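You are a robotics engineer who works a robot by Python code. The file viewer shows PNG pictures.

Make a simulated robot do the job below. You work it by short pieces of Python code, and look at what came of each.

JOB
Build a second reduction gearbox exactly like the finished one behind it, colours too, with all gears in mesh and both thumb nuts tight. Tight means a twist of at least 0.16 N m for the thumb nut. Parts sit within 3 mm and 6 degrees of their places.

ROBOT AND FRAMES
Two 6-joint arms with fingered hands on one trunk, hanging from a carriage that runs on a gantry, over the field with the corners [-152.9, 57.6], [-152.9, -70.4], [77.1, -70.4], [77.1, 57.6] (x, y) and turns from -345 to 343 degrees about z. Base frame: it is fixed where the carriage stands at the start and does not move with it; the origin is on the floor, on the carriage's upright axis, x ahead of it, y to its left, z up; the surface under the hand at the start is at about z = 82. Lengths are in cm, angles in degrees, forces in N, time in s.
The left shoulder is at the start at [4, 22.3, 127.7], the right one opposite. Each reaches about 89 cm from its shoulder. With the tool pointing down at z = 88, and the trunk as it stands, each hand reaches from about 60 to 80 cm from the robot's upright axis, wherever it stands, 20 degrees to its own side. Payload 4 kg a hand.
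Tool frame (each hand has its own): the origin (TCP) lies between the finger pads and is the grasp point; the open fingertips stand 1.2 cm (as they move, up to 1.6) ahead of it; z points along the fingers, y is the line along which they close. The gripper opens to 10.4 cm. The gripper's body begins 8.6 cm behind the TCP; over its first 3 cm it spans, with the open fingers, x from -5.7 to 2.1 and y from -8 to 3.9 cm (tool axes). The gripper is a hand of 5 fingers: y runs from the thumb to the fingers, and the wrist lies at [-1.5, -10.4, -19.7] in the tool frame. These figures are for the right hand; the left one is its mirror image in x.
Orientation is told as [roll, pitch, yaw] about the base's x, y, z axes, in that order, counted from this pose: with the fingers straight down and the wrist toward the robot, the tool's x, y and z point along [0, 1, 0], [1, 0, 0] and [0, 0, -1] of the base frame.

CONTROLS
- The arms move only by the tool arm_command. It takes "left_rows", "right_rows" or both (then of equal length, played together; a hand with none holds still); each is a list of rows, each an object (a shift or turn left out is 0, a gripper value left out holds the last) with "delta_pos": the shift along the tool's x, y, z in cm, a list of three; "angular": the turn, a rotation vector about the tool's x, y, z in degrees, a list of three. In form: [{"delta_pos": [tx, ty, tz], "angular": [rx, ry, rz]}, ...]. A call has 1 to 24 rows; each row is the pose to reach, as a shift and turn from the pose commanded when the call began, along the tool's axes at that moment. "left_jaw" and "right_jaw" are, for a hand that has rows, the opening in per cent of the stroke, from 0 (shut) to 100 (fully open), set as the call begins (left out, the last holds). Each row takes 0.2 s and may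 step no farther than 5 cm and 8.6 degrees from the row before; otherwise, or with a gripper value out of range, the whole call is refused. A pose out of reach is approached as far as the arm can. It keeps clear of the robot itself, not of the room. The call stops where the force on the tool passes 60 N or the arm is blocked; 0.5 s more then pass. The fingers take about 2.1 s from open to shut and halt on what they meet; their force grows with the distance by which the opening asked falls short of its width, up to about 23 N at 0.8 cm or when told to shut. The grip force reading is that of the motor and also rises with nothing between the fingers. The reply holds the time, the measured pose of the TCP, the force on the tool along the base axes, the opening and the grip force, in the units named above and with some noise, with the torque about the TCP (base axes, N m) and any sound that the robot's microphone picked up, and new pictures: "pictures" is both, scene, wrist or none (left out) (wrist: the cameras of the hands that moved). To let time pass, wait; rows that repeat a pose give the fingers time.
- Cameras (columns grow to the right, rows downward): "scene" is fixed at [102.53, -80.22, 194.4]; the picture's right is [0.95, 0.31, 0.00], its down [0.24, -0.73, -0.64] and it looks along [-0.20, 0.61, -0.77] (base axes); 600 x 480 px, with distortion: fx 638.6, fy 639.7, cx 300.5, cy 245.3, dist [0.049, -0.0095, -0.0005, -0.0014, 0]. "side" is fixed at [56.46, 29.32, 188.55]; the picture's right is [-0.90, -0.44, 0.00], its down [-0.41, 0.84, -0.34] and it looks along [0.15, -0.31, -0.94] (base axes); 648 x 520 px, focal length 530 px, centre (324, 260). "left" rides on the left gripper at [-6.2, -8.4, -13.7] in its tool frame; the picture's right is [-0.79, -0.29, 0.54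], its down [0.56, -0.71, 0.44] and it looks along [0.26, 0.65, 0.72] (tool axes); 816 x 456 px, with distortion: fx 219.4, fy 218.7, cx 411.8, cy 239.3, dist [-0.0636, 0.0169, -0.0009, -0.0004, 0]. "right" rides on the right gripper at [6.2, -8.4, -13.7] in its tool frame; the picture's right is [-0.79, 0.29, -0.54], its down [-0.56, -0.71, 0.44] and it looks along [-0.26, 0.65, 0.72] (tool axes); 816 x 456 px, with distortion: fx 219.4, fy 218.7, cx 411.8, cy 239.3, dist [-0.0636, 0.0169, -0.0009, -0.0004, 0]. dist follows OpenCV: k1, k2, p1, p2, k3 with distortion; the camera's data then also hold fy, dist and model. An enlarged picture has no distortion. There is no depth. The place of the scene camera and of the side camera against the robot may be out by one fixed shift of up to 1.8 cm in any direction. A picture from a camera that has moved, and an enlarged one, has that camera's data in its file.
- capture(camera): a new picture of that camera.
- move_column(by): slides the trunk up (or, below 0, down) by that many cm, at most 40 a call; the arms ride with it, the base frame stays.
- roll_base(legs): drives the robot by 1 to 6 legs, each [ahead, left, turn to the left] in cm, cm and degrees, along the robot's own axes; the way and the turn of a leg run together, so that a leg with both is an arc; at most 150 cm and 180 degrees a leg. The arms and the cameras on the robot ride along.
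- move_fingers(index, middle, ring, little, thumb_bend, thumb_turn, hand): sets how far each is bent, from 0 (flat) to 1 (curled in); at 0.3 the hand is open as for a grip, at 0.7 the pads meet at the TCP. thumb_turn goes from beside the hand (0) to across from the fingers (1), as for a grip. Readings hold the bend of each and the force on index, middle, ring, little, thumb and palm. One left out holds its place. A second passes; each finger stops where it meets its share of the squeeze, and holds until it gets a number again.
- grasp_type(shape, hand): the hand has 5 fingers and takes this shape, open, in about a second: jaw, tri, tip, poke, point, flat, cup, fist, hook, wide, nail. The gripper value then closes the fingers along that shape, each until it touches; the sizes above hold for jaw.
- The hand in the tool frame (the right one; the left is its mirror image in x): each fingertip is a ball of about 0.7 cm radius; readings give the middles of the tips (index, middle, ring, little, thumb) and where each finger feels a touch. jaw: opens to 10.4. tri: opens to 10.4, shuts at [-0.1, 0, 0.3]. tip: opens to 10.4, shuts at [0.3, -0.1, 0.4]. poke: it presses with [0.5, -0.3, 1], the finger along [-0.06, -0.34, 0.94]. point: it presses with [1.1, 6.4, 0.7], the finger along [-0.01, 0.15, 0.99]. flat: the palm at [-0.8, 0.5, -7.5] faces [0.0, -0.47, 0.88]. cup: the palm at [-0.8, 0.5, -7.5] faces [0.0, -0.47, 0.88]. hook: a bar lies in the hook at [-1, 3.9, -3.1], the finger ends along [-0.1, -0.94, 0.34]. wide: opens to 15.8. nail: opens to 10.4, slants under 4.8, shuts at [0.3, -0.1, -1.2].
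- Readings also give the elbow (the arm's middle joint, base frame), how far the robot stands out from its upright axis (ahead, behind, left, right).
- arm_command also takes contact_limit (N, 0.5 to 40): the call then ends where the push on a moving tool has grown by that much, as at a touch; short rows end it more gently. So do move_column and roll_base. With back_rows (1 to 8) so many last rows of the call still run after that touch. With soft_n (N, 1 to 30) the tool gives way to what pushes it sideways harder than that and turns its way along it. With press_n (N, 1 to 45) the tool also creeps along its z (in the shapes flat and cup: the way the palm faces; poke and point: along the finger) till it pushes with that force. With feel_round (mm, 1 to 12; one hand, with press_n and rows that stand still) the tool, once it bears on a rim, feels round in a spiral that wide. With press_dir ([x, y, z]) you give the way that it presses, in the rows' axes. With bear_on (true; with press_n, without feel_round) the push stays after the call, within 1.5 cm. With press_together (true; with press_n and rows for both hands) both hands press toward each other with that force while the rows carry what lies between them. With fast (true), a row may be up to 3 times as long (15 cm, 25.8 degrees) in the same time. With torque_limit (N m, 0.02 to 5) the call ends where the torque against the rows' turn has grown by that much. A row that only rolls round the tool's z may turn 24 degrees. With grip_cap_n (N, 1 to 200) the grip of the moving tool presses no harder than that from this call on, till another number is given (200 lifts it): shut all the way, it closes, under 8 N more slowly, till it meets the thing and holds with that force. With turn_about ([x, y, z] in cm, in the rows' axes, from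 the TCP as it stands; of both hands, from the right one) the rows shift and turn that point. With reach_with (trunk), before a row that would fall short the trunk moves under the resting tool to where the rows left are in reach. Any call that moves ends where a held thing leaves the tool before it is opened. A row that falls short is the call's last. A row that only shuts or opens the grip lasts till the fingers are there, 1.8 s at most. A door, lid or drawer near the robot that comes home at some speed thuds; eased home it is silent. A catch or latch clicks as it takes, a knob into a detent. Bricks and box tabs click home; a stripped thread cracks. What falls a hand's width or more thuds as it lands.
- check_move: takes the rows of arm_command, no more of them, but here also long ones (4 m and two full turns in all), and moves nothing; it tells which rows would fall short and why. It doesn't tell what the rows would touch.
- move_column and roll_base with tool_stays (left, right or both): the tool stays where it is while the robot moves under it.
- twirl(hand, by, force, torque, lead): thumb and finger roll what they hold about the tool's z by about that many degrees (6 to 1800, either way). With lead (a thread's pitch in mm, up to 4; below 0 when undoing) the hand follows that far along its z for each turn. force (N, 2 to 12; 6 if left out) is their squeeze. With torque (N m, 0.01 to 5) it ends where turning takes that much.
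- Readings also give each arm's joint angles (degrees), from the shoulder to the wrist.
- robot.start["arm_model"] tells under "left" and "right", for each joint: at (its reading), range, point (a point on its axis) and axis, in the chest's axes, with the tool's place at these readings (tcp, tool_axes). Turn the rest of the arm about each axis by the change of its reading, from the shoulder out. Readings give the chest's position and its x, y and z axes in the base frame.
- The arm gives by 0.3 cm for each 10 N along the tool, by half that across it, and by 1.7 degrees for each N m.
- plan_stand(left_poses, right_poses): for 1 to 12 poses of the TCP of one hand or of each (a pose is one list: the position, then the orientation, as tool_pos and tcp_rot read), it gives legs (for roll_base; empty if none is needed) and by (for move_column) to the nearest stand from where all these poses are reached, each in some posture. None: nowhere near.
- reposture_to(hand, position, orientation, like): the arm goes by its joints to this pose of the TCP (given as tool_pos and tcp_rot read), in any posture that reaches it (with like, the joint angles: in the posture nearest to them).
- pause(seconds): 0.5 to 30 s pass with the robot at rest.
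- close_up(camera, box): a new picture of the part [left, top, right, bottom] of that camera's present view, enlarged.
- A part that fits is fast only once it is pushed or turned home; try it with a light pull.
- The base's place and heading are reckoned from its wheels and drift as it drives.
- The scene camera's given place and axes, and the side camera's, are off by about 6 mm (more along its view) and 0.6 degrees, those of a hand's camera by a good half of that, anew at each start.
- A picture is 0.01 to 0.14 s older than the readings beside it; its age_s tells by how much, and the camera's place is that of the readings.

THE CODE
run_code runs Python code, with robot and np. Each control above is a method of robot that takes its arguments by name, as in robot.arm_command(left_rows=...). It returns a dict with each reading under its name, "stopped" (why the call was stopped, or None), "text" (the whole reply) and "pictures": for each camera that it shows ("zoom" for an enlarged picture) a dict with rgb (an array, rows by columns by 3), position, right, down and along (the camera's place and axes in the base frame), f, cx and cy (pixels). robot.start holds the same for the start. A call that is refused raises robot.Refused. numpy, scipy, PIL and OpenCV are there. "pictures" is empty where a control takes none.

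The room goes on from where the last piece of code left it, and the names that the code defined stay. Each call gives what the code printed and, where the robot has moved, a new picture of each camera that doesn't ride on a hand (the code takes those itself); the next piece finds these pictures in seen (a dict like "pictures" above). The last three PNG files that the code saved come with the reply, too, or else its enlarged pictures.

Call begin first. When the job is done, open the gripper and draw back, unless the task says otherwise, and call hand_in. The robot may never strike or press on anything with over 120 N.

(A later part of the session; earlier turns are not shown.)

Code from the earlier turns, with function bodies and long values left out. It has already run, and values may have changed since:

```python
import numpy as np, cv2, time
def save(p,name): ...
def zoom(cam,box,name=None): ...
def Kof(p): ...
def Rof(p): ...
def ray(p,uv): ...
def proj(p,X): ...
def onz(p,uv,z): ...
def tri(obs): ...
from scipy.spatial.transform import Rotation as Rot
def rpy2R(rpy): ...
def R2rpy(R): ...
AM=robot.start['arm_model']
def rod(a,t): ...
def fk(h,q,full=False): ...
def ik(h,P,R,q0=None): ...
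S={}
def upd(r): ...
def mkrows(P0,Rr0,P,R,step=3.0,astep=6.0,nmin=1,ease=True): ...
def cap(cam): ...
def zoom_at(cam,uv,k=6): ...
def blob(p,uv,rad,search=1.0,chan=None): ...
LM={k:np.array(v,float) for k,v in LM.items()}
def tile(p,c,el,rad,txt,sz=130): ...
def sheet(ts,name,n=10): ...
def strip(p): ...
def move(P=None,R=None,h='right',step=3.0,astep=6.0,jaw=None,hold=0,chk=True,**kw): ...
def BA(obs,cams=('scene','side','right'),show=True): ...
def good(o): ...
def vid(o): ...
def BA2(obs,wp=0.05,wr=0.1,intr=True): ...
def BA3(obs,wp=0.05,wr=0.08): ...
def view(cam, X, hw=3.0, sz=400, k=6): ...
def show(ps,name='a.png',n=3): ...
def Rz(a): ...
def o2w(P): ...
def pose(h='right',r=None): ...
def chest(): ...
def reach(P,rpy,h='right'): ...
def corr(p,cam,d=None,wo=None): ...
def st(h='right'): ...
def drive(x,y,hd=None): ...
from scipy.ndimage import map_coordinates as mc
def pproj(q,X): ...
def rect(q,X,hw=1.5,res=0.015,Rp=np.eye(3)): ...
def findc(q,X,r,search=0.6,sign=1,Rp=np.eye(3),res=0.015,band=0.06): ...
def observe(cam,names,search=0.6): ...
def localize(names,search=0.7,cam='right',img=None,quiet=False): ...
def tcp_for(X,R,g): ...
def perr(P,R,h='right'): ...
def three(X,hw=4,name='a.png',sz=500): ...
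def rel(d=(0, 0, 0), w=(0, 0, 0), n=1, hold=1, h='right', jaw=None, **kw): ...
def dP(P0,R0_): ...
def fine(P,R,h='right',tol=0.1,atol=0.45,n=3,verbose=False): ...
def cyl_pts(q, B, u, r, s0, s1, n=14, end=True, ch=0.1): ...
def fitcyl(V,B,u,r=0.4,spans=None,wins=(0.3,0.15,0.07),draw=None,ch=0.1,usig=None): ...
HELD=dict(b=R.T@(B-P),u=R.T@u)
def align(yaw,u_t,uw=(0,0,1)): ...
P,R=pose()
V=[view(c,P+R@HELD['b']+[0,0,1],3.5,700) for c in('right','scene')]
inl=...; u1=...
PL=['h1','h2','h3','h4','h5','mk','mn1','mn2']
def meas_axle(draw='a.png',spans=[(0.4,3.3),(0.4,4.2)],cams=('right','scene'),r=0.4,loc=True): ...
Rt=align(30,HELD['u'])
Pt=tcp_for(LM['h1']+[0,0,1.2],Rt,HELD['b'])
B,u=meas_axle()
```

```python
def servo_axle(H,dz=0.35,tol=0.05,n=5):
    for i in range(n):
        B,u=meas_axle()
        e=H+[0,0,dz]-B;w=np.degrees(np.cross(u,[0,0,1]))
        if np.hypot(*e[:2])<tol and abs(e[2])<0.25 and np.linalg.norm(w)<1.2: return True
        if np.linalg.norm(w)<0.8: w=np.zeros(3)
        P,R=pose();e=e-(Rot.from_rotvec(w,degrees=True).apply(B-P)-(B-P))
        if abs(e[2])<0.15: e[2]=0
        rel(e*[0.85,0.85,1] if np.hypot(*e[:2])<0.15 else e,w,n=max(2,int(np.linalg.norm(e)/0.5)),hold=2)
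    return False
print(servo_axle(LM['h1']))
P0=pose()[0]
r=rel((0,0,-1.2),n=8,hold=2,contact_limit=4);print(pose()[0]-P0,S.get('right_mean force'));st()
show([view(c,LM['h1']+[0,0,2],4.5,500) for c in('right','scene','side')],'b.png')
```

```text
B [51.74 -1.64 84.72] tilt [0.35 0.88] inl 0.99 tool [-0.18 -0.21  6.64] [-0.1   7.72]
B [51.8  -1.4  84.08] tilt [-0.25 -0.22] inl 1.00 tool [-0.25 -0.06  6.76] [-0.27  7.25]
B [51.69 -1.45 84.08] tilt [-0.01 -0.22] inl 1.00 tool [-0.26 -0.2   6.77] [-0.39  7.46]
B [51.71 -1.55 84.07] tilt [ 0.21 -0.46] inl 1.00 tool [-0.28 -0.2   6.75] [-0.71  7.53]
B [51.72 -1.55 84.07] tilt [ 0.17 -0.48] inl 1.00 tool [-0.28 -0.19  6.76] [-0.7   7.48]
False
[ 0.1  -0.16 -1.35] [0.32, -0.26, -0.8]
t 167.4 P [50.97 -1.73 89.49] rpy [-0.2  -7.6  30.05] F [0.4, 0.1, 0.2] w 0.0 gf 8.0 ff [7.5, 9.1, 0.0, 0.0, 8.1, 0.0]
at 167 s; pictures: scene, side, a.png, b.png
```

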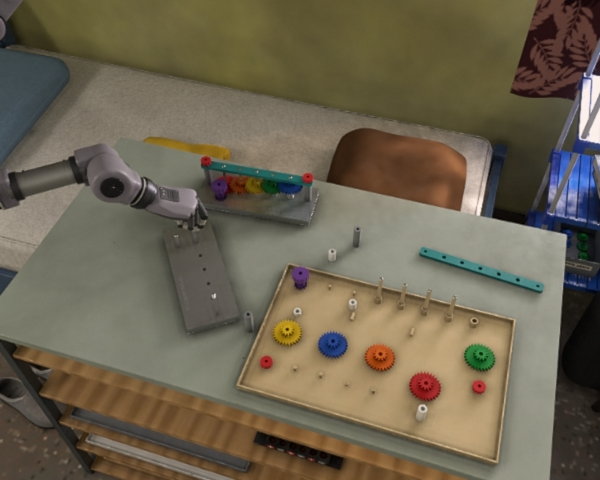

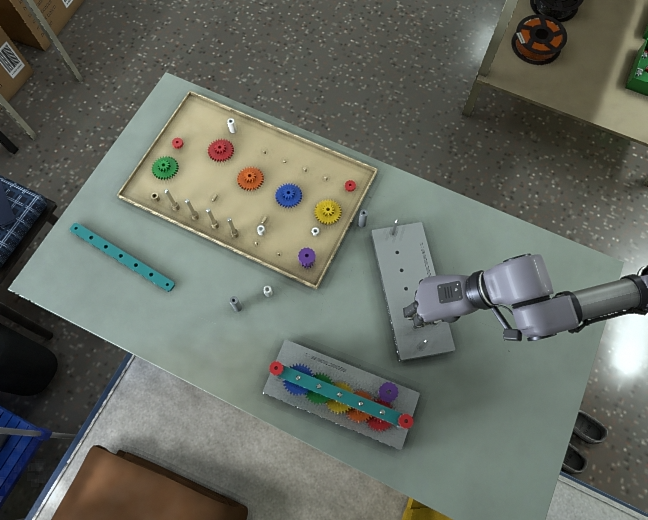

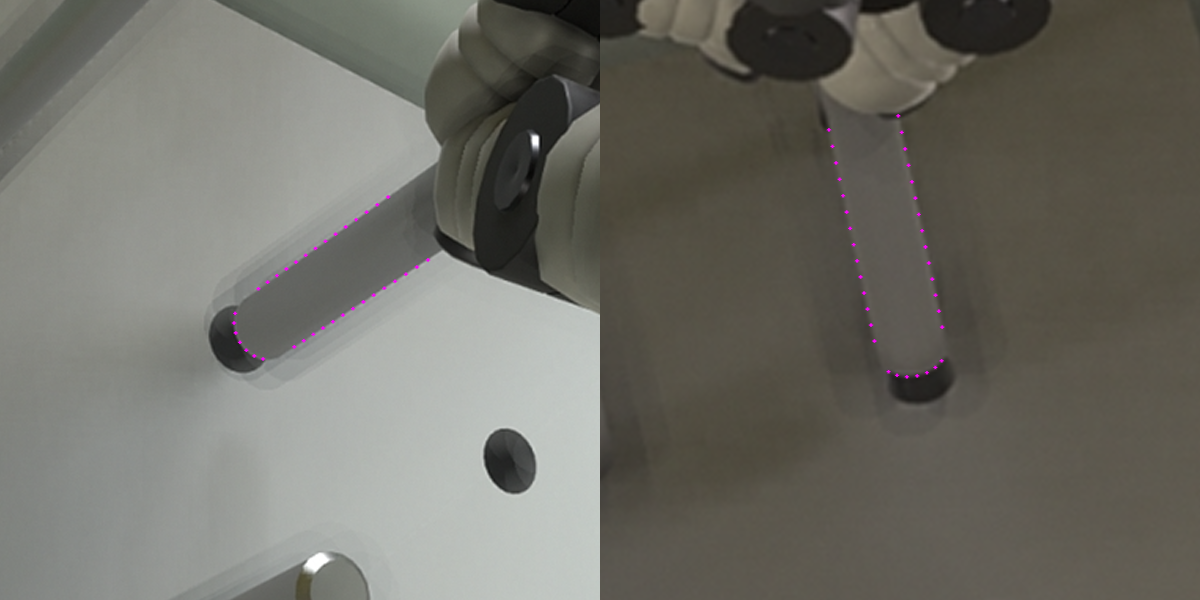

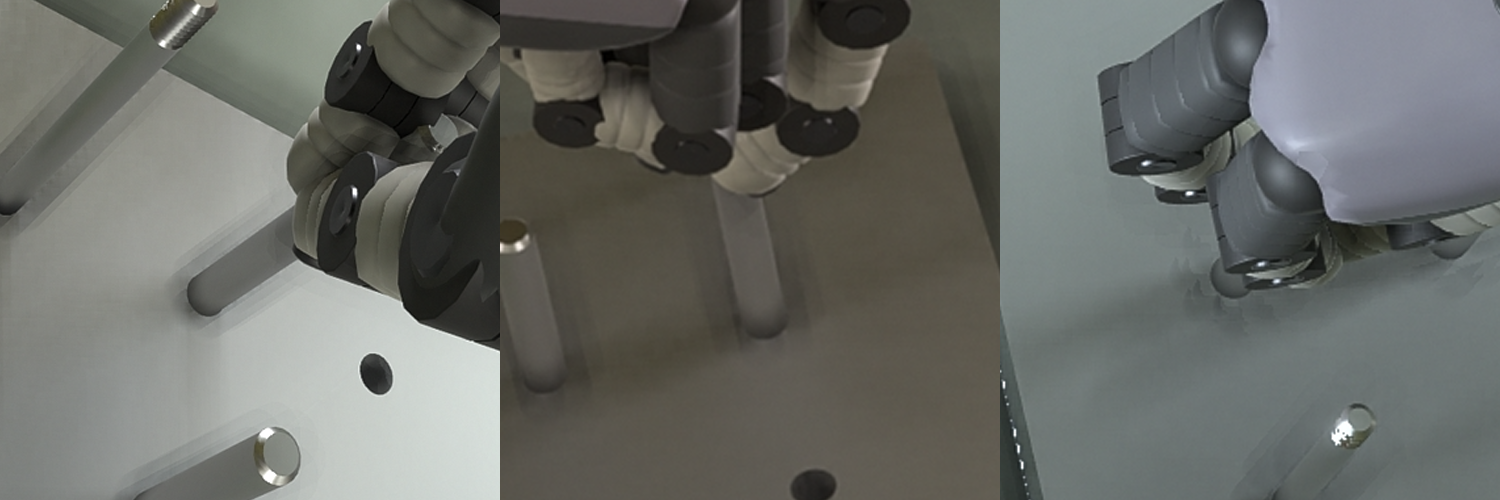

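```python
r=rel((0,0,-1.0),n=8,hold=2,contact_limit=4);print(pose()[0]-P0,S.get('right_mean force'));st()
r=rel(jaw=22,hold=5);st()
r=rel((0,0,3),n=4,hold=0);r=rel((2,-2,8),n=4,hold=2);st()
def top_at(X,r=0.28,cams=('scene','side'),search=0.4,name=None):
    obs=[];ts=[]
    for c in cams:
        q=view(c,X,2,300);f=findc(q,X,r,search,sign=0);obs.append((q,f['uv']));ts.append(f['tile'])
    return (*tri(obs),ts)
LM['ax1']=LM['h1']+[0,0,6.55]
V=[view(c,X,2,400) for X in (LM['ax1'],LM['mn1']+(LM['mn2']-LM['mn1'])*0.5+[0,0,-1.1]) for c in('right','scene','side')];show(V)
```

```text
STOPPED: stopped in row 9 (right hand): the force on the tool changed by as much as was asked; the commanded pose now lies on the row's line, as far along as the tool got
[ 0.21 -0.02 -1.95] [0.32, -0.26, -0.8]
t 169.6 P [51.08 -1.59 88.89] rpy [-0.2  -7.6  30.05] F [-0.8, -0.6, 1.9] w 0.0 gf 10.7 ff [9.2, 11.2, 0.0, 0.0, 10.0, 0.1]
t 172.0 P [51.07 -1.59 88.88] rpy [-0.2  -7.6  30.05] F [0.6, -0.3, -0.1] w 2.5 gf 0.1 ff [0.0, 0.0, 0.0, 0.1, 0.1, 0.0]
t 174.6 P [52.93 -3.6  99.88] rpy [-0.2  -7.6  30.05] F [-0.7, 1.2, -0.2] w 2.5 gf 0.1 ff [0.1, 0.0, 0.0, 0.1, 0.0, 0.1]
at 175 s; pictures: scene, side, a.png
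```

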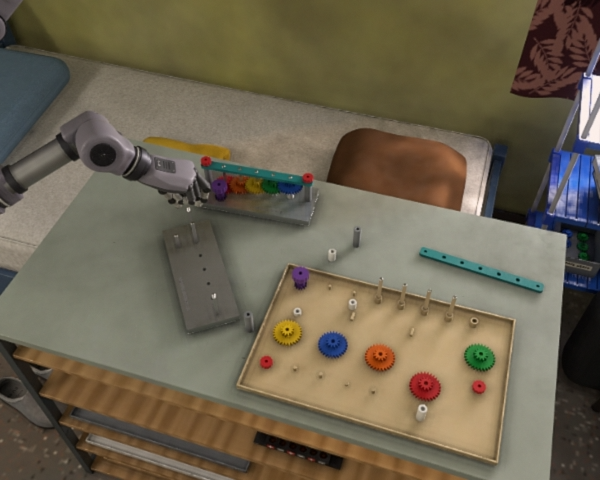

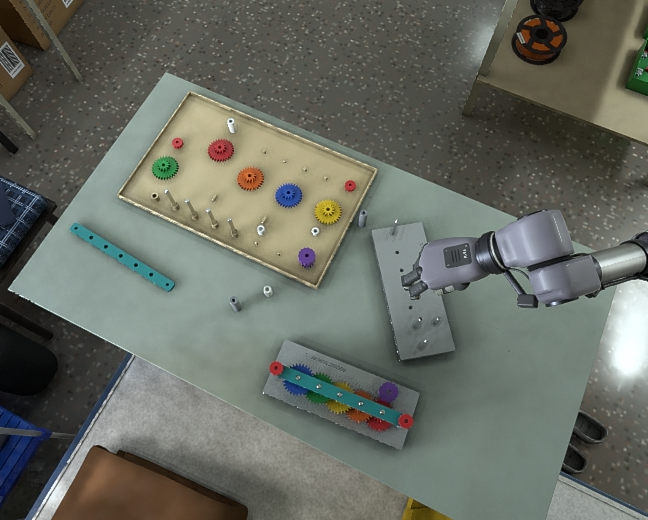

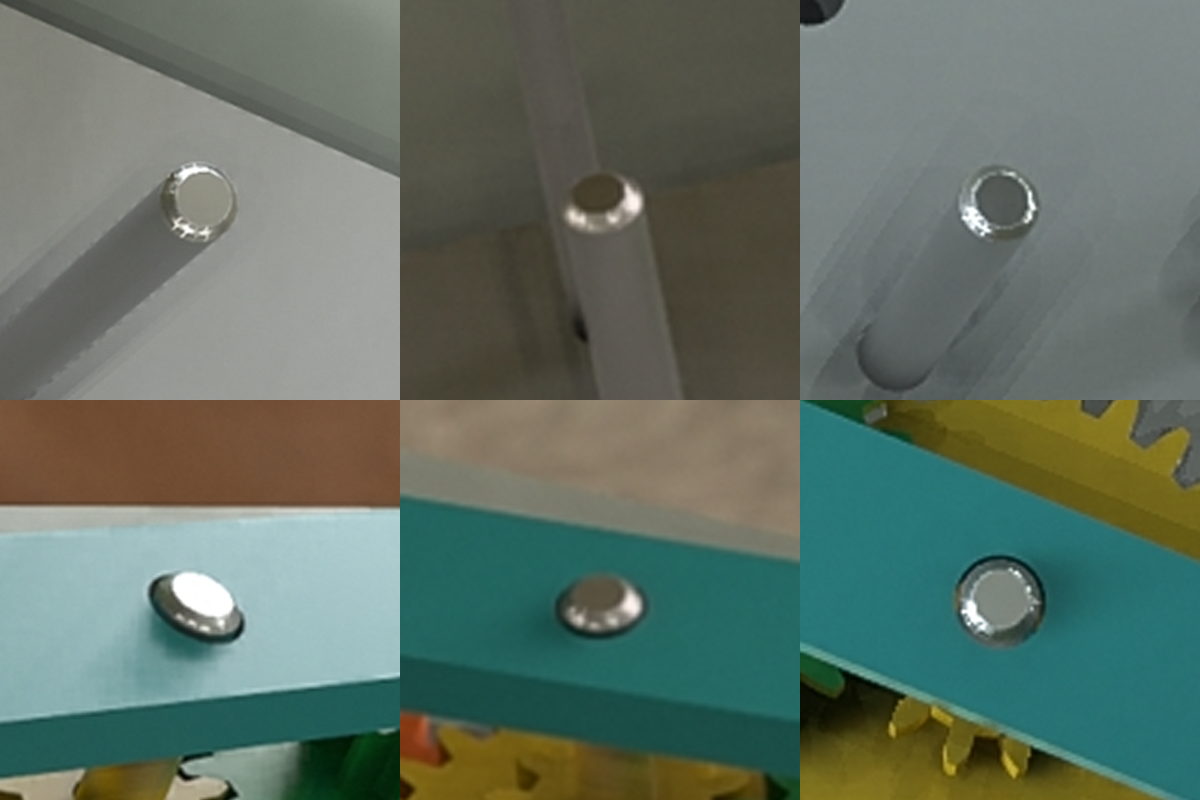

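```python
r=move([54,2,112],[0,0,45],jaw=28,hold=3);st()
P,R=pose();pl=corr(cap('left'),'left');print(R.T@(pl['position']-P),proj(pl,P))
save(pl,'b.png')
def toolview(cam,plane='yz',c=(0,0,-5),hw=10,res=0.025,h='right'):
    P,R=pose(h);X=P+R@np.array(c,float);q=view(cam,X,hw*1.1,900)
    Rp={'yz':np.c_[R[:,1],-R[:,2],R[:,0]],'xz':np.c_[R[:,0],-R[:,2],R[:,1]],'xy':np.c_[R[:,1],R[:,0],R[:,2]]}[plane]
    im=rect(q,X,hw,res,Rp);n=im.shape[0]//2;ov=im.copy()
    ca={'yz':(c[1],c[2]),'xz':(c[0],c[2]),'xy':(c[1],-c[0])}[plane]
    for k in range(-20,21,2):
        x=int(n+(k-ca[0])/res);y=int(n+(k-ca[1])/res)
        cv2.line(ov,(x,0),(x,2*n),(255,255,0),1);cv2.line(ov,(0,y),(2*n,y),(255,255,0),1)
        cv2.putText(im,str(k),(x+2,12),0,0.45,(255,0,0),1);cv2.putText(im,str(k),(2,y-2),0,0.45,(255,0,0),1)
    return cv2.addWeighted(im,0.75,ov,0.25,0)
show([toolview('left')],'a.png')
```

```text
t 176.3 P [ 54.11   1.94 111.92] rpy [-0.2   0.1  45.25] F [-0.4, 0.1, -0.1] w 2.75 gf 0.1 ff [0.1, 0.0, 0.0, 0.0, 0.0, 0.1]
[ 55.21  -8.02 -18.71] [ 2161.6  -1273.18]
at 176 s; pictures: scene, side, b.png, a.png
```

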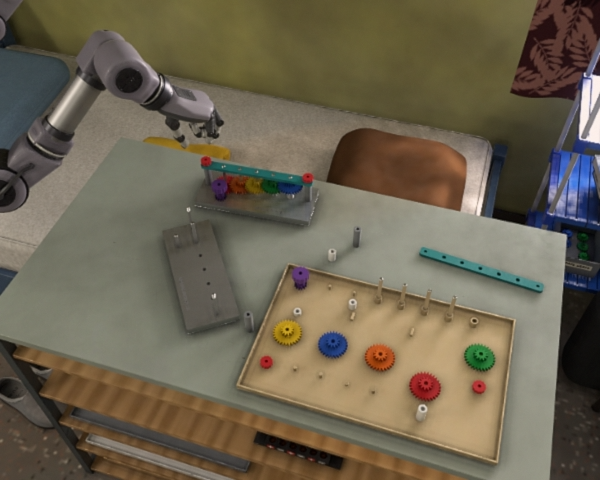

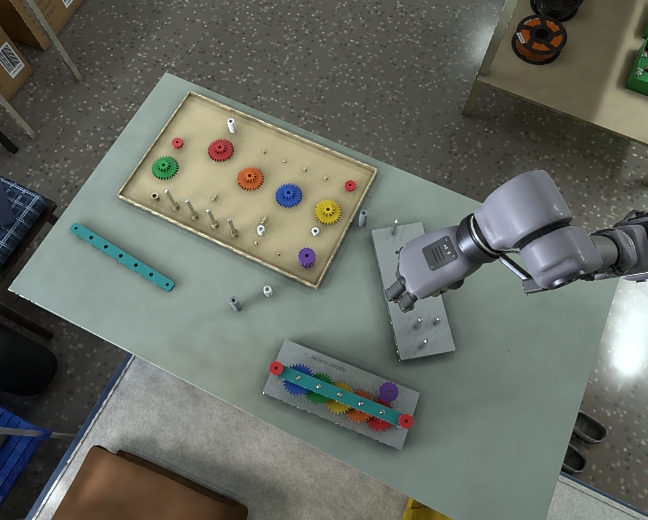

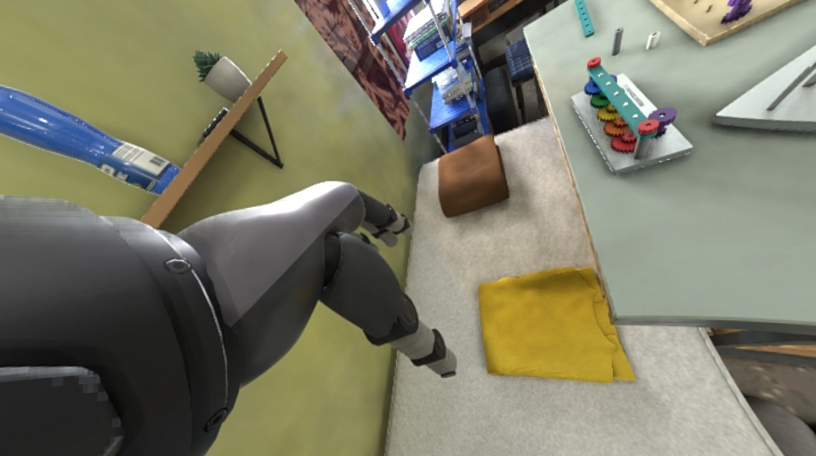

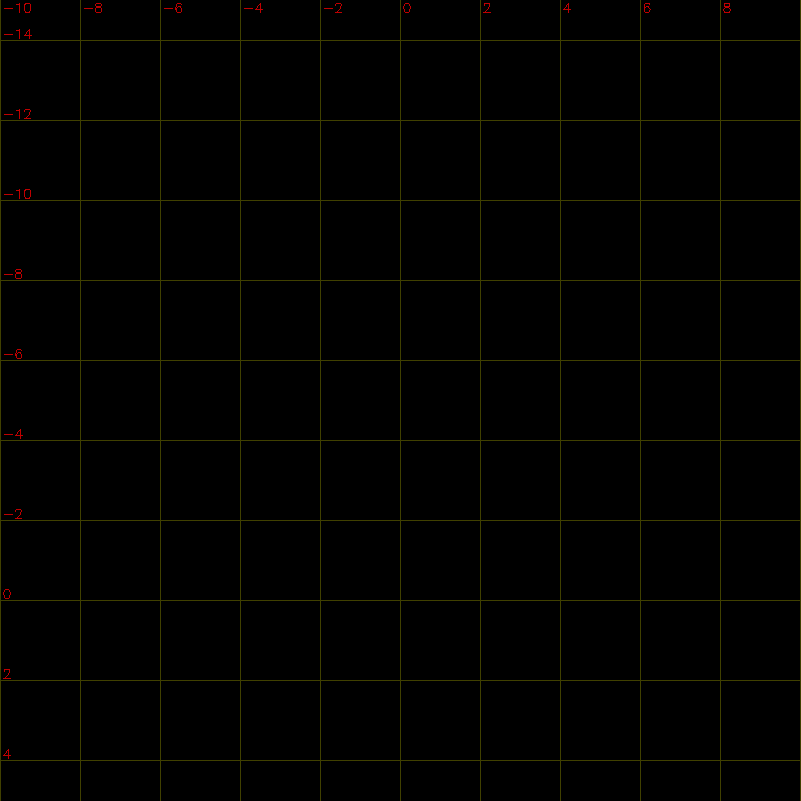

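```python
Pl,Rl=pose('left');camT=Rl.T@(pl['position']-Pl);camR=Rof(pl)@Rl
rng=np.random.default_rng(0);C,Rc=chest();best=[]
rg=np.array(AM['left']['range'])
for i in range(60000):
    q=np.array([rng.uniform(0,60),rng.uniform(-15,5),0,rng.uniform(30,120),rng.uniform(-90,90),rng.uniform(-100,20),rng.uniform(-90,90)])
    p,R_,ax,pt=fk('left',q,True);p=C+Rc@p;R_=Rc@R_
    cp=p+R_@camT;cR=camR@R_.T
    low=min((p+R_@np.array(v))[2] for v in [(0,7,1),(0,-7,1),(6,6,0),(6,-8,-12),(-9,-11,-14),(0,-14,-22)])
    if low<102: continue
    ok=True
    for X in [(56,-8,86),(54,2,112),(50,0,85),(63,-17,85)]:
        c=cR@(np.array(X)-cp);u=c[:2]/c[2]*219+[412,239]
        if c[2]<0 or not(480<u[0]<740 and 40<u[1]<420): ok=False
    if not ok: continue
    d=np.linalg.norm(cp-[56,-8,86]);dd=np.linalg.norm(p-[54,-2,100])
    if dd<32: continue
    best.append((d+0.5*cp[2],d,q,p,R2rpy(R_),cp,low))
best.sort(key=lambda b:b[0])
for b in best[:8]: print(b[1:])
```

```text
(np.float64(55.25078824093315), array([ 15.  , -11.73,   0.  ,  95.64,  57.28, -63.28, -80.7 ]), array([ 38.96,  30.25, 107.57]), array([ 24.92, -41.92, -36.47]), array([ 21.77,  28.55, 109.34]), np.float64(102.21703854353586))
(np.float64(57.84311751740936), array([  5.38,  -1.53,   0.  , 101.87,  89.45, -59.32, -83.54]), array([ 32.8 ,  27.48, 109.91]), array([ 16.77, -61.64, -34.15]), array([ 15.55,  27.02, 107.98]), np.float64(103.29368434046972))
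(np.float64(55.31359339986991), array([ 34.28,  -9.07,   0.  ,  66.18,  68.32, -60.12, -56.89]), array([ 46.51,  31.5 , 108.57]), array([-23.31, -43.71,  -3.29]), array([ 29.96,  32.11, 113.8 ]), np.float64(103.07361556140046))
(np.float64(54.6314936600463), array([ 50.12, -10.57,   0.  ,  41.06,  73.56, -66.26, -67.36]), array([ 50.01,  28.37, 109.89]), array([-23.19, -42.04, -15.42]), array([ 34.11,  32.36, 115.6 ]), np.float64(104.51944399232319))
(np.float64(55.103288046579934), array([ 42.74, -13.84,   0.  ,  62.14,  63.17, -74.34, -80.3 ]), array([ 48.92,  27.2 , 112.84]), array([ 13.02, -41.23, -47.71]), array([ 32.47,  31.48, 116.4 ]), np.float64(107.49403408214692))
(np.float64(58.39748551496093), array([ 17.31,  -2.01,   0.  ,  86.89,  87.5 , -65.7 , -66.14]), array([ 36.68,  28.5 , 109.08]), array([-19.71, -56.86, -10.94]), array([ 19.48,  30.5 , 110.38]), np.float64(102.70604861167479))
(np.float64(57.63564555112803), array([ 32.95,  -5.29,   0.  ,  68.62,  85.92, -76.13, -73.1 ]), array([ 42.09,  27.63, 111.49]), array([-10.13, -55.81, -30.63]), array([ 25.62,  32.96, 112.86]), np.float64(105.14457547454732))
(np.float64(56.227029901468015), array([ 48.89, -12.38,   0.  ,  48.01,  58.76, -73.05, -55.89]), array([ 47.97,  28.32, 109.09]), array([-21.42, -30.61, -19.56]), array([ 33.61,  32.52, 117.92]), np.float64(104.72276718196049))
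at 176 s; pictures: none, as the robot has not moved
```

```python
def follow(h,path,**kw):
    # path: list of (P,R) in world
    for i in range(0,len(path),22):
        P0,Rr0=pose(h);rows=[dict(delta_pos=(Rr0.T@(p-P0)).tolist(),angular=Rot.from_matrix(Rr0.T@R).as_rotvec(degrees=True).tolist()) for p,R in path[i:i+22]]
        r=upd(robot.arm_command(**{h+'_rows':rows+[rows[-1]]},**kw))
        if r['stopped']: break
    return r
q0=np.array(S['left_joint angles']);q1=np.array([17,-9,0,97,58,-64,-78.]);C,Rc=chest()
path=[]
for t in np.linspace(0,1,21)[1:]:
    p,R_=fk('left',q0+(q1-q0)*t);path.append((C+Rc@p,Rc@R_))
print(min(p[2] for p,_ in path),path[-1][0])
r=follow('left',path);st('left');print(S['left_joint angles'],S['left_elbow'],S['chest position'])
save(cap('left'),'b.png');print(pose()[1].T@(corr(cap('left'),'left')['position']-pose()[0]))
show([toolview('left')],'a.png')
```

```text
109.62909900999065 [ 38.54  32.63 109.63]
t 180.8 P [ 38.61  32.7  109.69] rpy [ 26.3  -41.2  -36.65] F [0.3, -0.5, -0.2] w 10.37 gf 0.1 ff [0.0, 0.0, 0.0, 0.0, 0.1, 0.0]
[17.1, -9.1, 0.0, 97.1, 57.5, -64.1, -77.8] [-4.16, 16.3, 112.1] [-6.66, -7.07, 143.69]
[43.38 -2.3   0.35]
at 181 s; pictures: scene, side, b.png, a.png
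```

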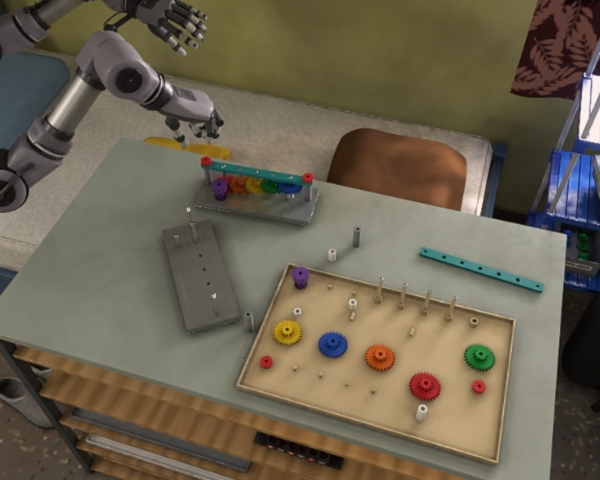

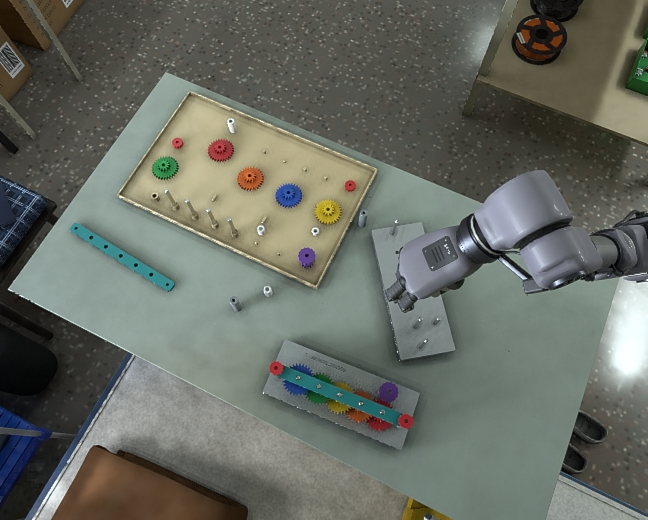

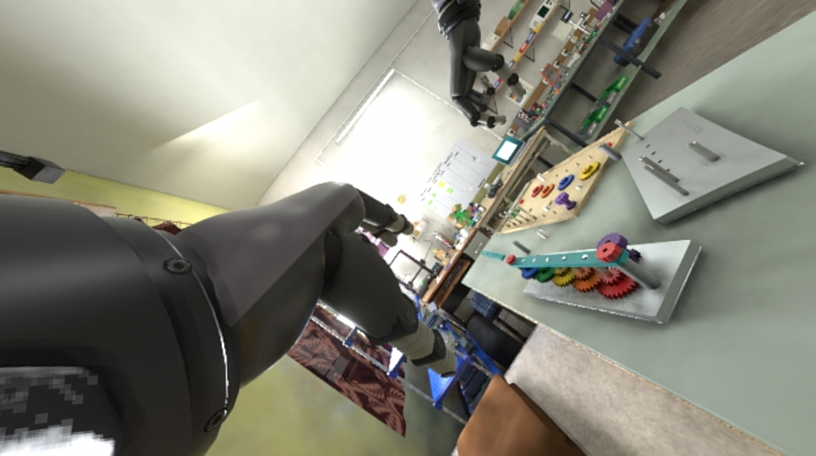

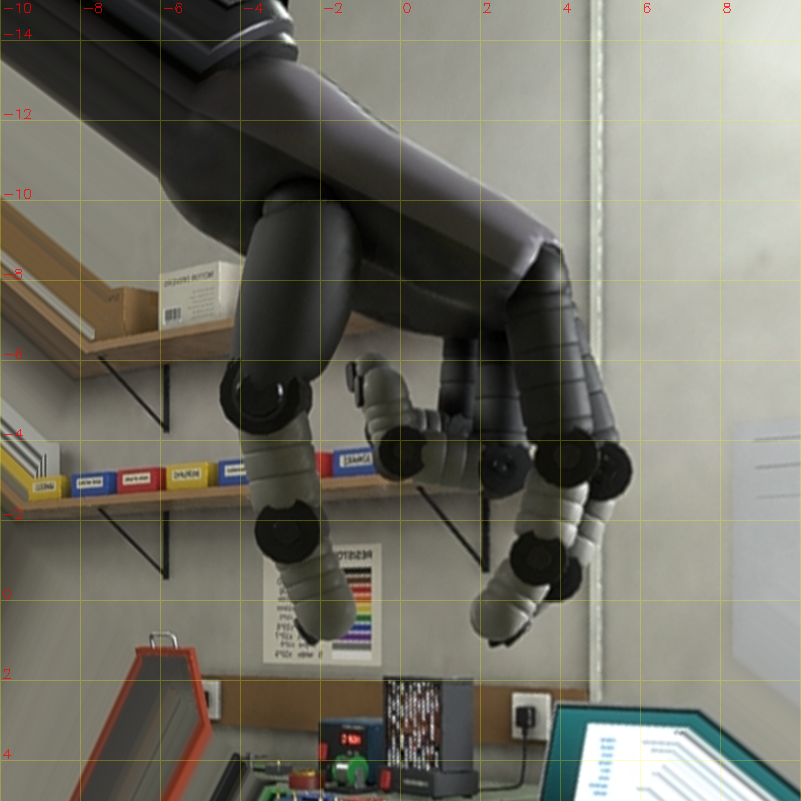

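```python
print(reach(LM['h1']+[0,0,1.9],[0,0,-9]),reach(LM['h1']+[0,0,12],[0,0,-9]))
ALL=['yellow','blue','orange','red','green','knob','nut1','nut2','br1','br2','pil1','pil2','mn2']
def phase(q,X,N,r0,r1,mask=None,Rp=np.eye(3),col=None):
    # angle (deg, world) of a tooth, modulo 360/N
    an=np.radians(np.arange(0,360,0.5));rs=np.linspace(r0,r1,8)
    W=np.array(X)+(rs[:,None,None]*(np.cos(an)[:,None]*Rp[:,0]+np.sin(an)[:,None]*Rp[:,1]));uv=pproj(q,W)
    im=q['rgb'].astype(np.float32);v=np.stack([mc(im[...,c],[uv[...,1],uv[...,0]],order=1) for c in range(3)],-1)
    return an,v
def approach(name,yaw,jaw,shape,G,dz,hover=6,stand=None,names=None):
    X=LM[name]
    if S['right_shape']!=shape: upd(robot.grasp_type(shape=shape,hand='right'))
    P,R=pose();C,_=chest()
    move([C[0]+64,C[1]+0,101],[0,0,yaw],jaw=jaw)
    stand=stand or (X[0]-63,X[1]+1)
    drive(*stand)
    Rp=rpy2R([0,0,yaw]);Pg=tcp_for(X+[0,0,dz],Rp,G)
    move(Pg+[0,0,hover],Rp,step=2,hold=2);fine(Pg+[0,0,hover],Rp)
    localize(names or ALL,img='b.png')
    return Pg,Rp
G_GEAR=np.array([-0.08,0.06,0.38])
Pg,Rp=approach('red',40,42,'tri',G_GEAR,-0.25)
move(Pg+[0,0,1.5],Rp,step=1.2,hold=2);localize(ALL,search=0.4);fine(Pg+[0,0,1.5],Rp);st()
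V=three(LM['red'],5)
```

```text
(array([  5.06,  -1.97,   0.  ,  76.33, -33.93, -59.47,  60.35]), np.float64(0.0012023717132852137), np.float64(21.02605776643943)) (array([  5.56,  -2.94,   0.  ,  95.28, -30.65, -76.01,  49.24]), np.float64(0.004078021826395281), np.float64(20.058990294386334))
loc shift [ 0.34  0.04  0.01 -0.1 ] {'orange': 0.01, 'red': 0.0, 'green': 0.01, 'br1': 0.02, 'br2': 0.02}
loc shift [-0.09 -0.05  0.13  0.  ] {'orange': 0.01, 'green': 0.02, 'br1': 0.01, 'br2': 0.01}
t 191.2 P [107.57 -20.6   85.52] rpy [ 0.3   0.   39.76] F [0.1, -0.1, -0.5] w 4.27 gf 0.1 ff [0.0, 0.1, 0.1, 0.1, 0.2, 0.1]
at 191 s; pictures: scene, side, b.png, a.png
```

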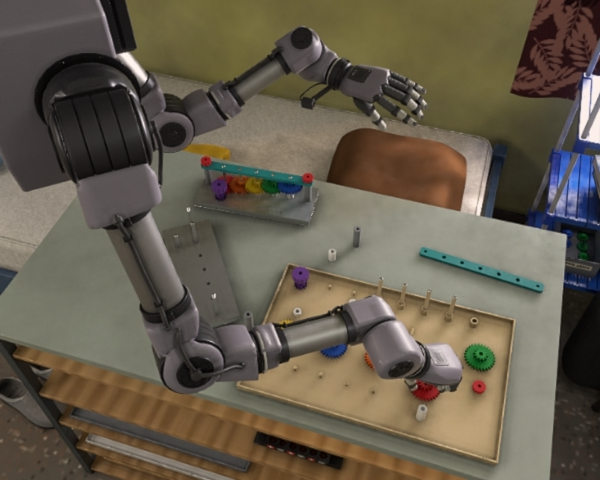

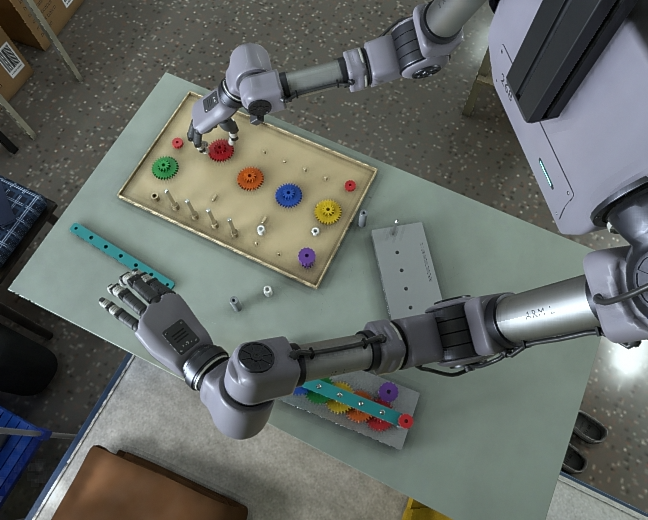

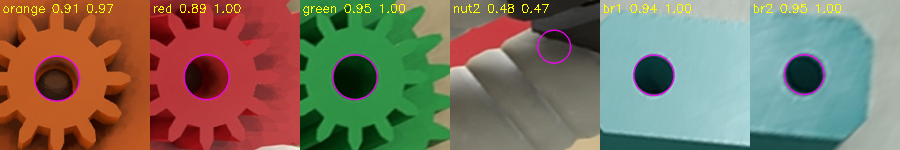

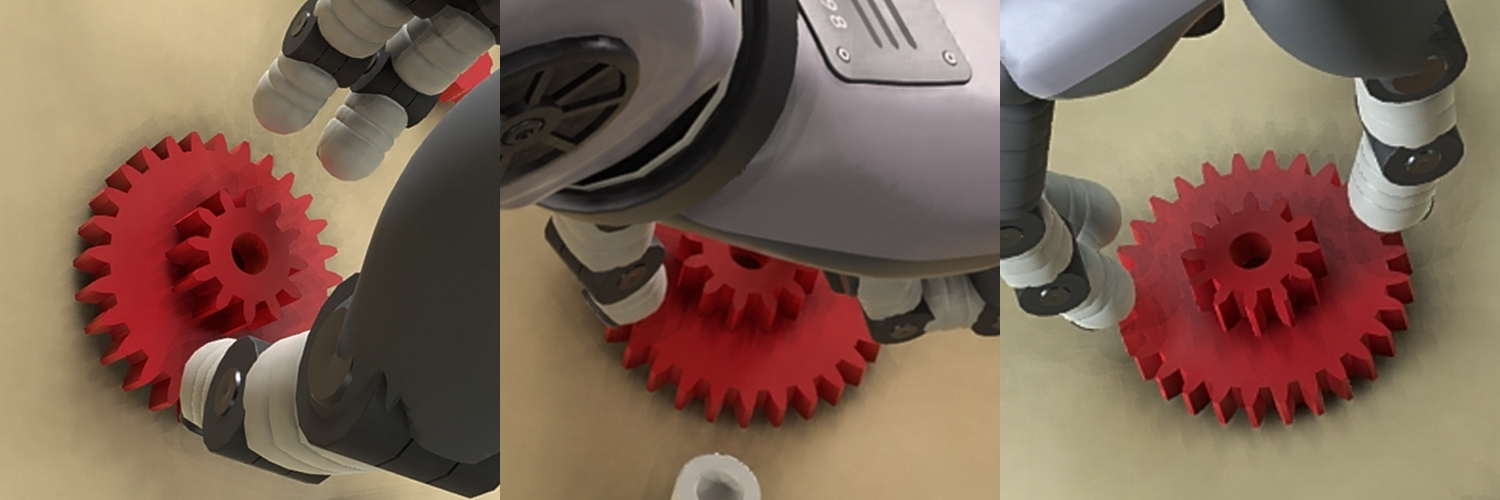

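```python
r=rel(jaw=35,hold=3)
r=rel((0,0,-1.9),n=12,hold=1,contact_limit=3);st();print(S['right_fingertips'])
```

```text
STOPPED: stopped in row 9 (right hand): the force on the tool changed by as much as was asked; the commanded pose now lies on the row's line, as far along as the tool got
t 194.7 P [107.57 -20.54  84.32] rpy [ 0.3   0.   39.76] F [0.2, -0.2, 0.2] w 3.78 gf 0.2 ff [0.1, 0.1, 0.1, 0.1, 0.5, 0.1]
[[0.76, 2.47, 0.43], [-1.03, 2.57, 0.46], [-2.54, -0.66, -5.62], [-4.21, -0.96, -6.22], [0.03, -2.47, 0.28]]
at 195 s; pictures: scene, side
```

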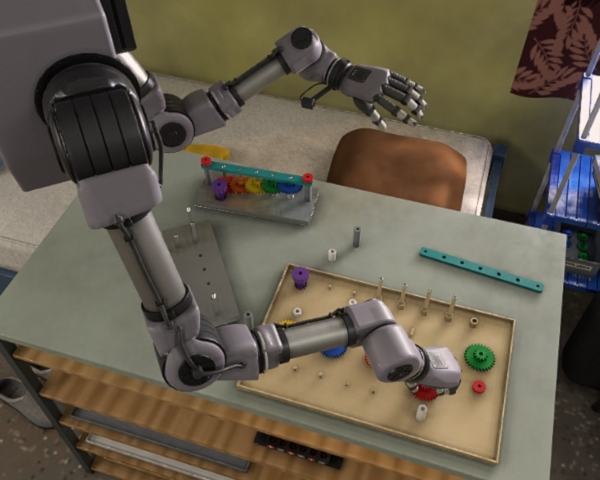

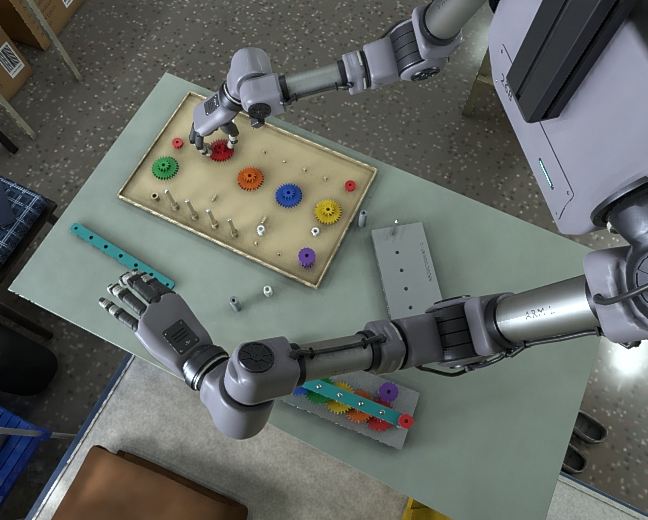

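```python
print(S['text'][:200]);print([k for k in S if 'touch' in k],{k:S[k] for k in S if 'touch' in k})
r=rel(hold=4,press_n=2);st();print(S['right_fingertips'],S['right_mean force'],{k:r[k] for k in r if 'touch' in k})
localize(ALL,search=0.4);st()
V=[view(c,LM['red'],4,600) for c in('right','side','left')];show(V)
```

```text
time: 194.7
left_tool_pos: [90.07, 21.22, 109.75]
left_tcp_rot: [26.2, -41.3, -36.3]
left_force: [0.0, 0.4, 0.5]
left_ft_torque: [-0.01, -0.04, -0.01]
left_width: 10.37
left_grasp_force: 0.2
left_shap
['right_touch'] {'right_touch': [None, None, None, None, [0.11, -2.91, 1.15]]}
t 196.1 P [107.6  -20.49  84.37] rpy [ 0.3   0.   39.76] F [-1.2, 0.6, 3.9] w 3.51 gf 0.0 ff [0.1, 0.0, 0.0, 0.0, 4.2, 0.0]
[[0.76, 2.47, 0.43], [-1.03, 2.57, 0.46], [-2.54, -0.66, -5.62], [-4.21, -0.96, -6.22], [-0.04, -2.52, 0.37]] [-0.44, 0.15, 2.4] {'right_touch': [None, None, None, None, [0.04, -3.06, 1.24]]}
loc shift [ 0.01  0.03 -0.15 -0.02] {'orange': 0.01, 'green': 0.02, 'br2': 0.0}
t 196.1 P [107.6  -20.46  84.22] rpy [ 0.3   0.   39.74] F [-1.2, 0.6, 3.9] w 3.51 gf 0.0 ff [0.1, 0.0, 0.0, 0.0, 4.2, 0.0]
at 196 s; pictures: scene, side, a.png
```

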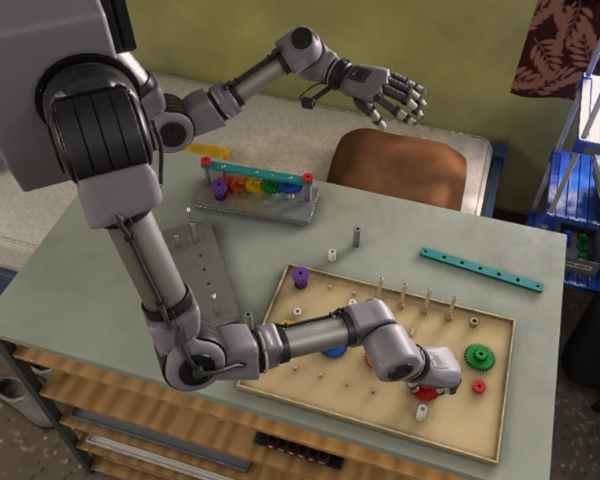

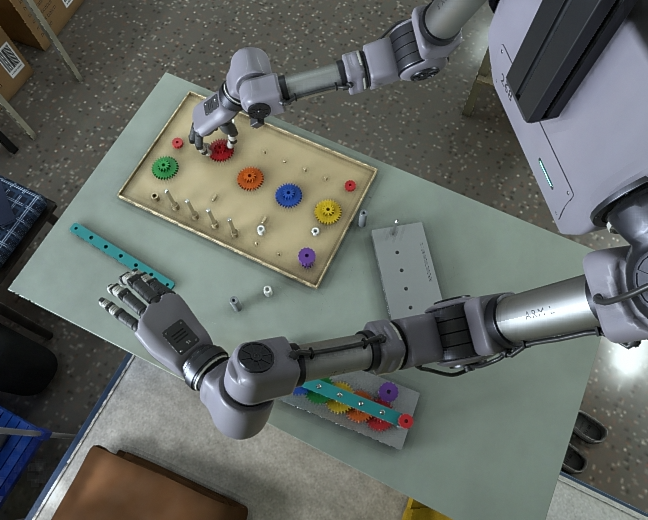

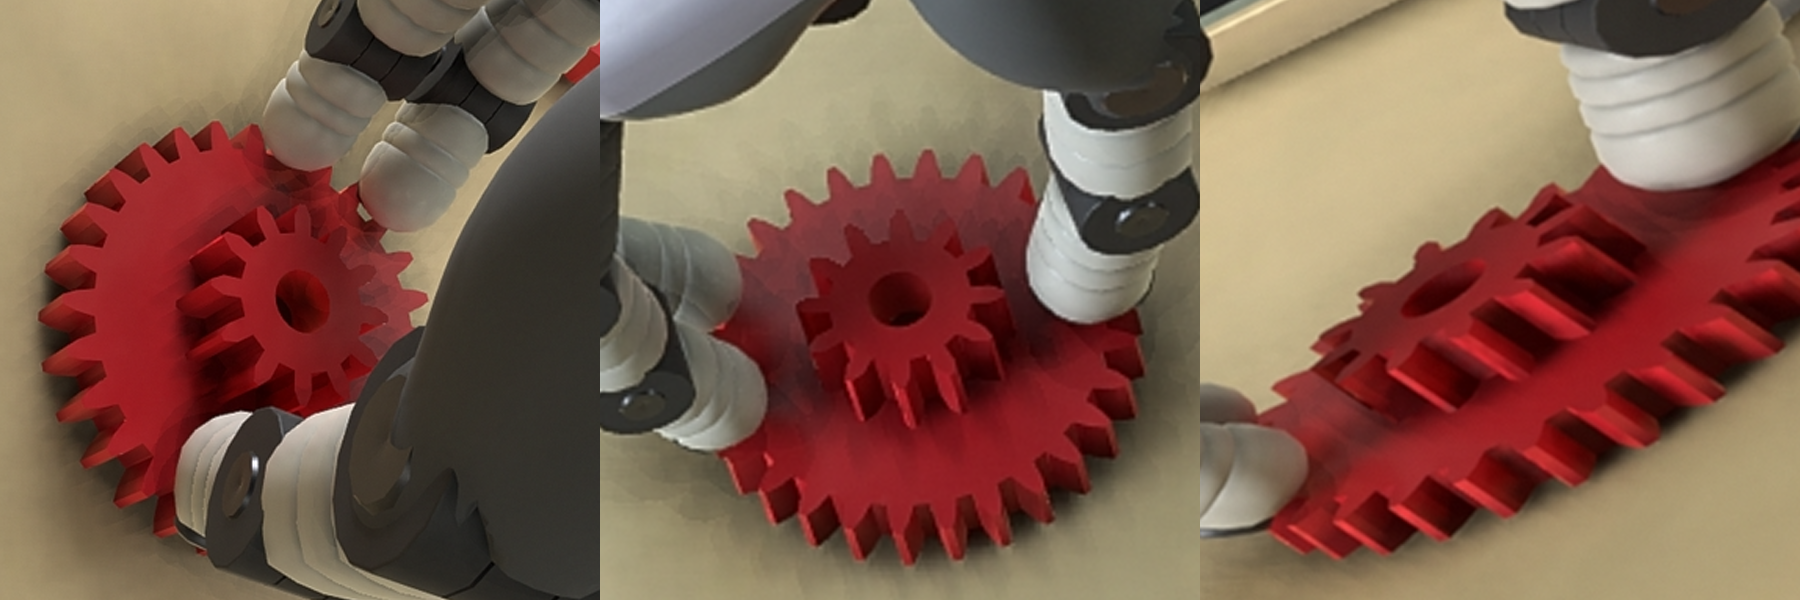

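```python
r=rel((0,0,4.5),n=4,hold=1)
r=upd(robot.grasp_type(shape='nail',hand='right'))
r=rel((0,0,14),n=6,hold=2,jaw=36);r=rel(hold=4);st();print(S['right_fingertips'])
P,R=pose();print(R.T@(corr(cap('left'),'left')['position']-P))
show([toolview('left',c=(0.3,0,-2),hw=8,res=0.02)],'a.png')
```

```text
t 201.5 P [107.6  -20.37 102.66] rpy [ 0.3   0.   39.74] F [-0.7, 0.1, 0.0] w 3.7 gf 0.0 ff [0.0, 0.0, 0.0, 0.1, 0.0, 0.0]
[[0.76, 2.55, -1.24], [-0.94, -0.43, -4.75], [-2.67, -0.72, -5.57], [-4.2, -1.0, -6.26], [0.17, -2.7, -1.2]]
[52.38 -1.18 -8.45]
at 202 s; pictures: scene, side, a.png
```

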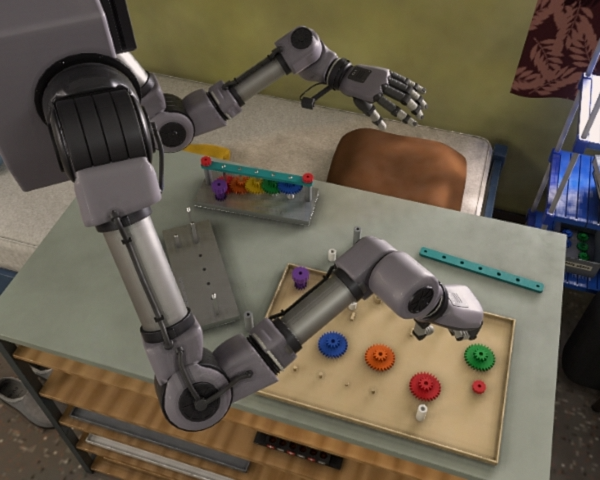

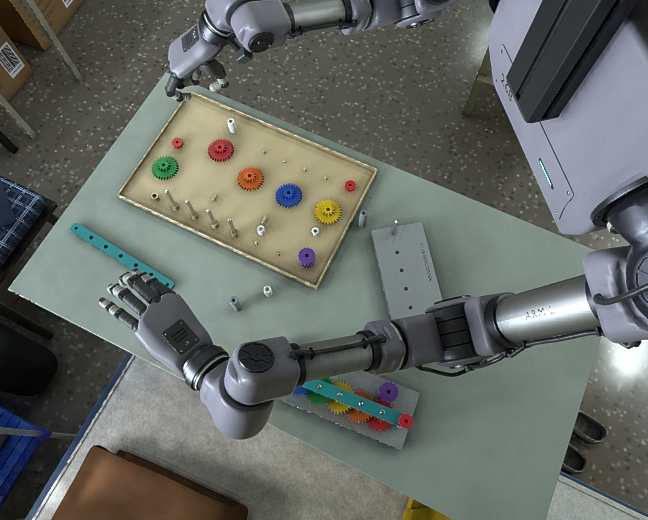

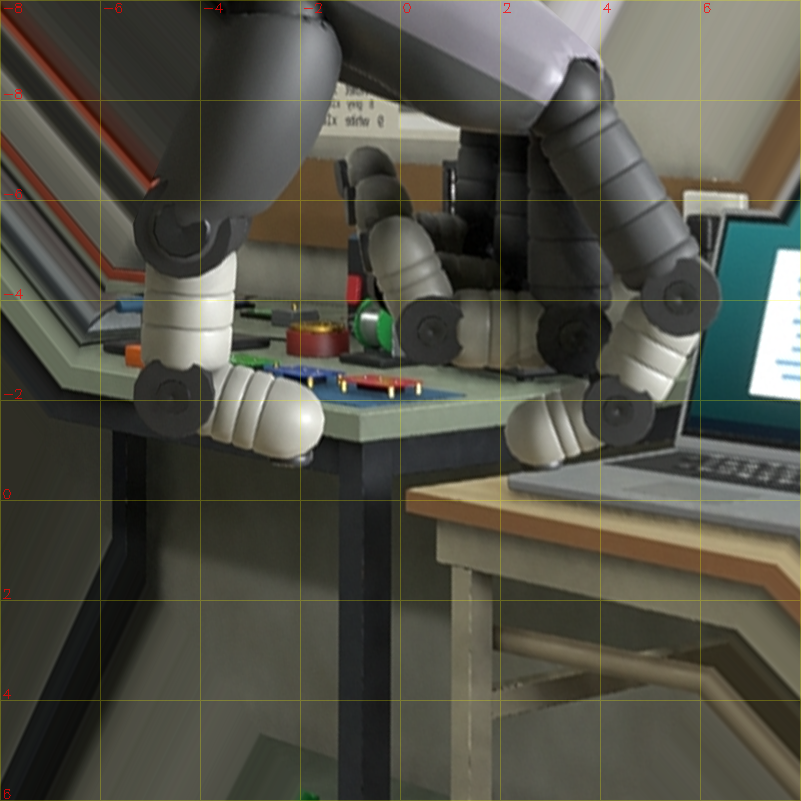

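```python
r=upd(robot.grasp_type(shape='tri',hand='right'))
move(Pg+[0,0,2.2],Rp,step=2,hold=3,jaw=33);localize(ALL,search=0.4);fine(Pg+[0,0,1.0],Rp);st();print(S['right_fingertips'])
r=rel((0,0,-0.6),n=4,hold=4,press_n=2);st();print(r.get('right_touch'))
r=rel(jaw=0,hold=8,press_n=2,grip_cap_n=10);st();print(S['right_fingertips'],r.get('right_touch'))
def gear_hole(cams,X,hw=2.2,r=0.41,search=0.6,Rp=np.eye(3)):
    obs=[];ts=[]
    for c in cams:
        q=view(c,X,hw,400);f=findc(q,X,r,search,Rp=Rp);ts.append(f['tile'])
        if f['score']>0.4: obs.append((q,f['uv']))
    return obs,ts
r=rel((0,0,0.6),n=3,hold=2);st()
for i in range(3):
    localize(ALL,search=0.4,quiet=True);P,R=pose()
    obs,ts=gear_hole(['right','side'],LM['red']+[0,0,0.5]);print(len(obs),R.T@(tri(obs)[0]-P) if len(obs)>1 else None,tri(obs) if len(obs)>1 else None,S['right_fingertips'],S['right_finger forces'])
    r=upd(robot.pause(seconds=5))
V=[view(c,LM['red'],4,600) for c in('right','side','left')];show(V)
```

```text
loc shift [0.19 0.02 0.14 0.11] {'orange': 0.01, 'red': 0.01, 'green': 0.01, 'br1': 0.02, 'br2': 0.01}
t 207.5 P [107.61 -20.58  84.91] rpy [ 0.1  -0.3  39.74] F [0.3, -0.1, 0.3] w 3.4 gf 0.1 ff [0.0, 0.0, 0.0, 0.0, 0.0, 0.1]
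[[0.78, 2.45, 0.35], [-1.05, 2.45, 0.44], [-2.67, -0.72, -5.57], [-4.22, -0.99, -6.11], [-0.06, -2.5, 0.34]]
t 209.6 P [107.54 -20.49  84.47] rpy [ 0.1  -0.3  39.74] F [0.6, -0.2, 1.2] w 3.18 gf 0.1 ff [0.0, 0.1, 0.1, 0.1, 1.7, 0.1]
[None, None, None, None, [-0.05, -2.77, 1.27]]
t 212.2 P [107.58 -20.54  84.45] rpy [ 0.2  -0.2  39.74] F [0.4, 0.9, 0.5] w 1.9 gf 10.1 ff [5.0, 6.2, 0.0, 0.1, 9.9, 0.0]
[[0.73, 1.73, 0.45], [-1.02, 1.71, 0.34], [-2.65, -0.39, -6.58], [-4.33, -0.74, -7.02], [0.0, -1.68, 0.26]] [[0.39, 1.46, 0.32], [-0.77, 1.33, 0.32], None, None, [-0.06, -1.25, 0.38]]
t 213.3 P [107.5  -20.55  84.85] rpy [ 0.1  -0.4  39.84] F [0.1, 0.1, -0.1] w 1.89 gf 9.5 ff [4.7, 6.1, 0.1, 0.0, 8.7, 0.1]
1 None None [[0.73, 1.73, 0.45], [-0.95, 1.58, 0.29], [-2.65, -0.39, -6.58], [-4.42, -0.73, -7.15], [0.0, -1.68, 0.26]] [4.7, 6.1, 0.1, 0.0, 8.7, 0.1]
1 None None [[0.73, 1.73, 0.45], [-0.99, 1.65, 0.42], [-2.65, -0.39, -6.58], [-4.42, -0.73, -7.15], [0.0, -1.68, 0.26]] [4.8, 6.6, 0.0, 0.1, 8.9, 0.1]
1 None None [[0.73, 1.73, 0.45], [-0.99, 1.65, 0.42], [-2.65, -0.39, -6.58], [-4.42, -0.73, -7.15], [0.0, -1.68, 0.26]] [4.7, 6.4, 0.0, 0.0, 8.8, 0.0]
at 228 s; pictures: scene, side, a.png
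```

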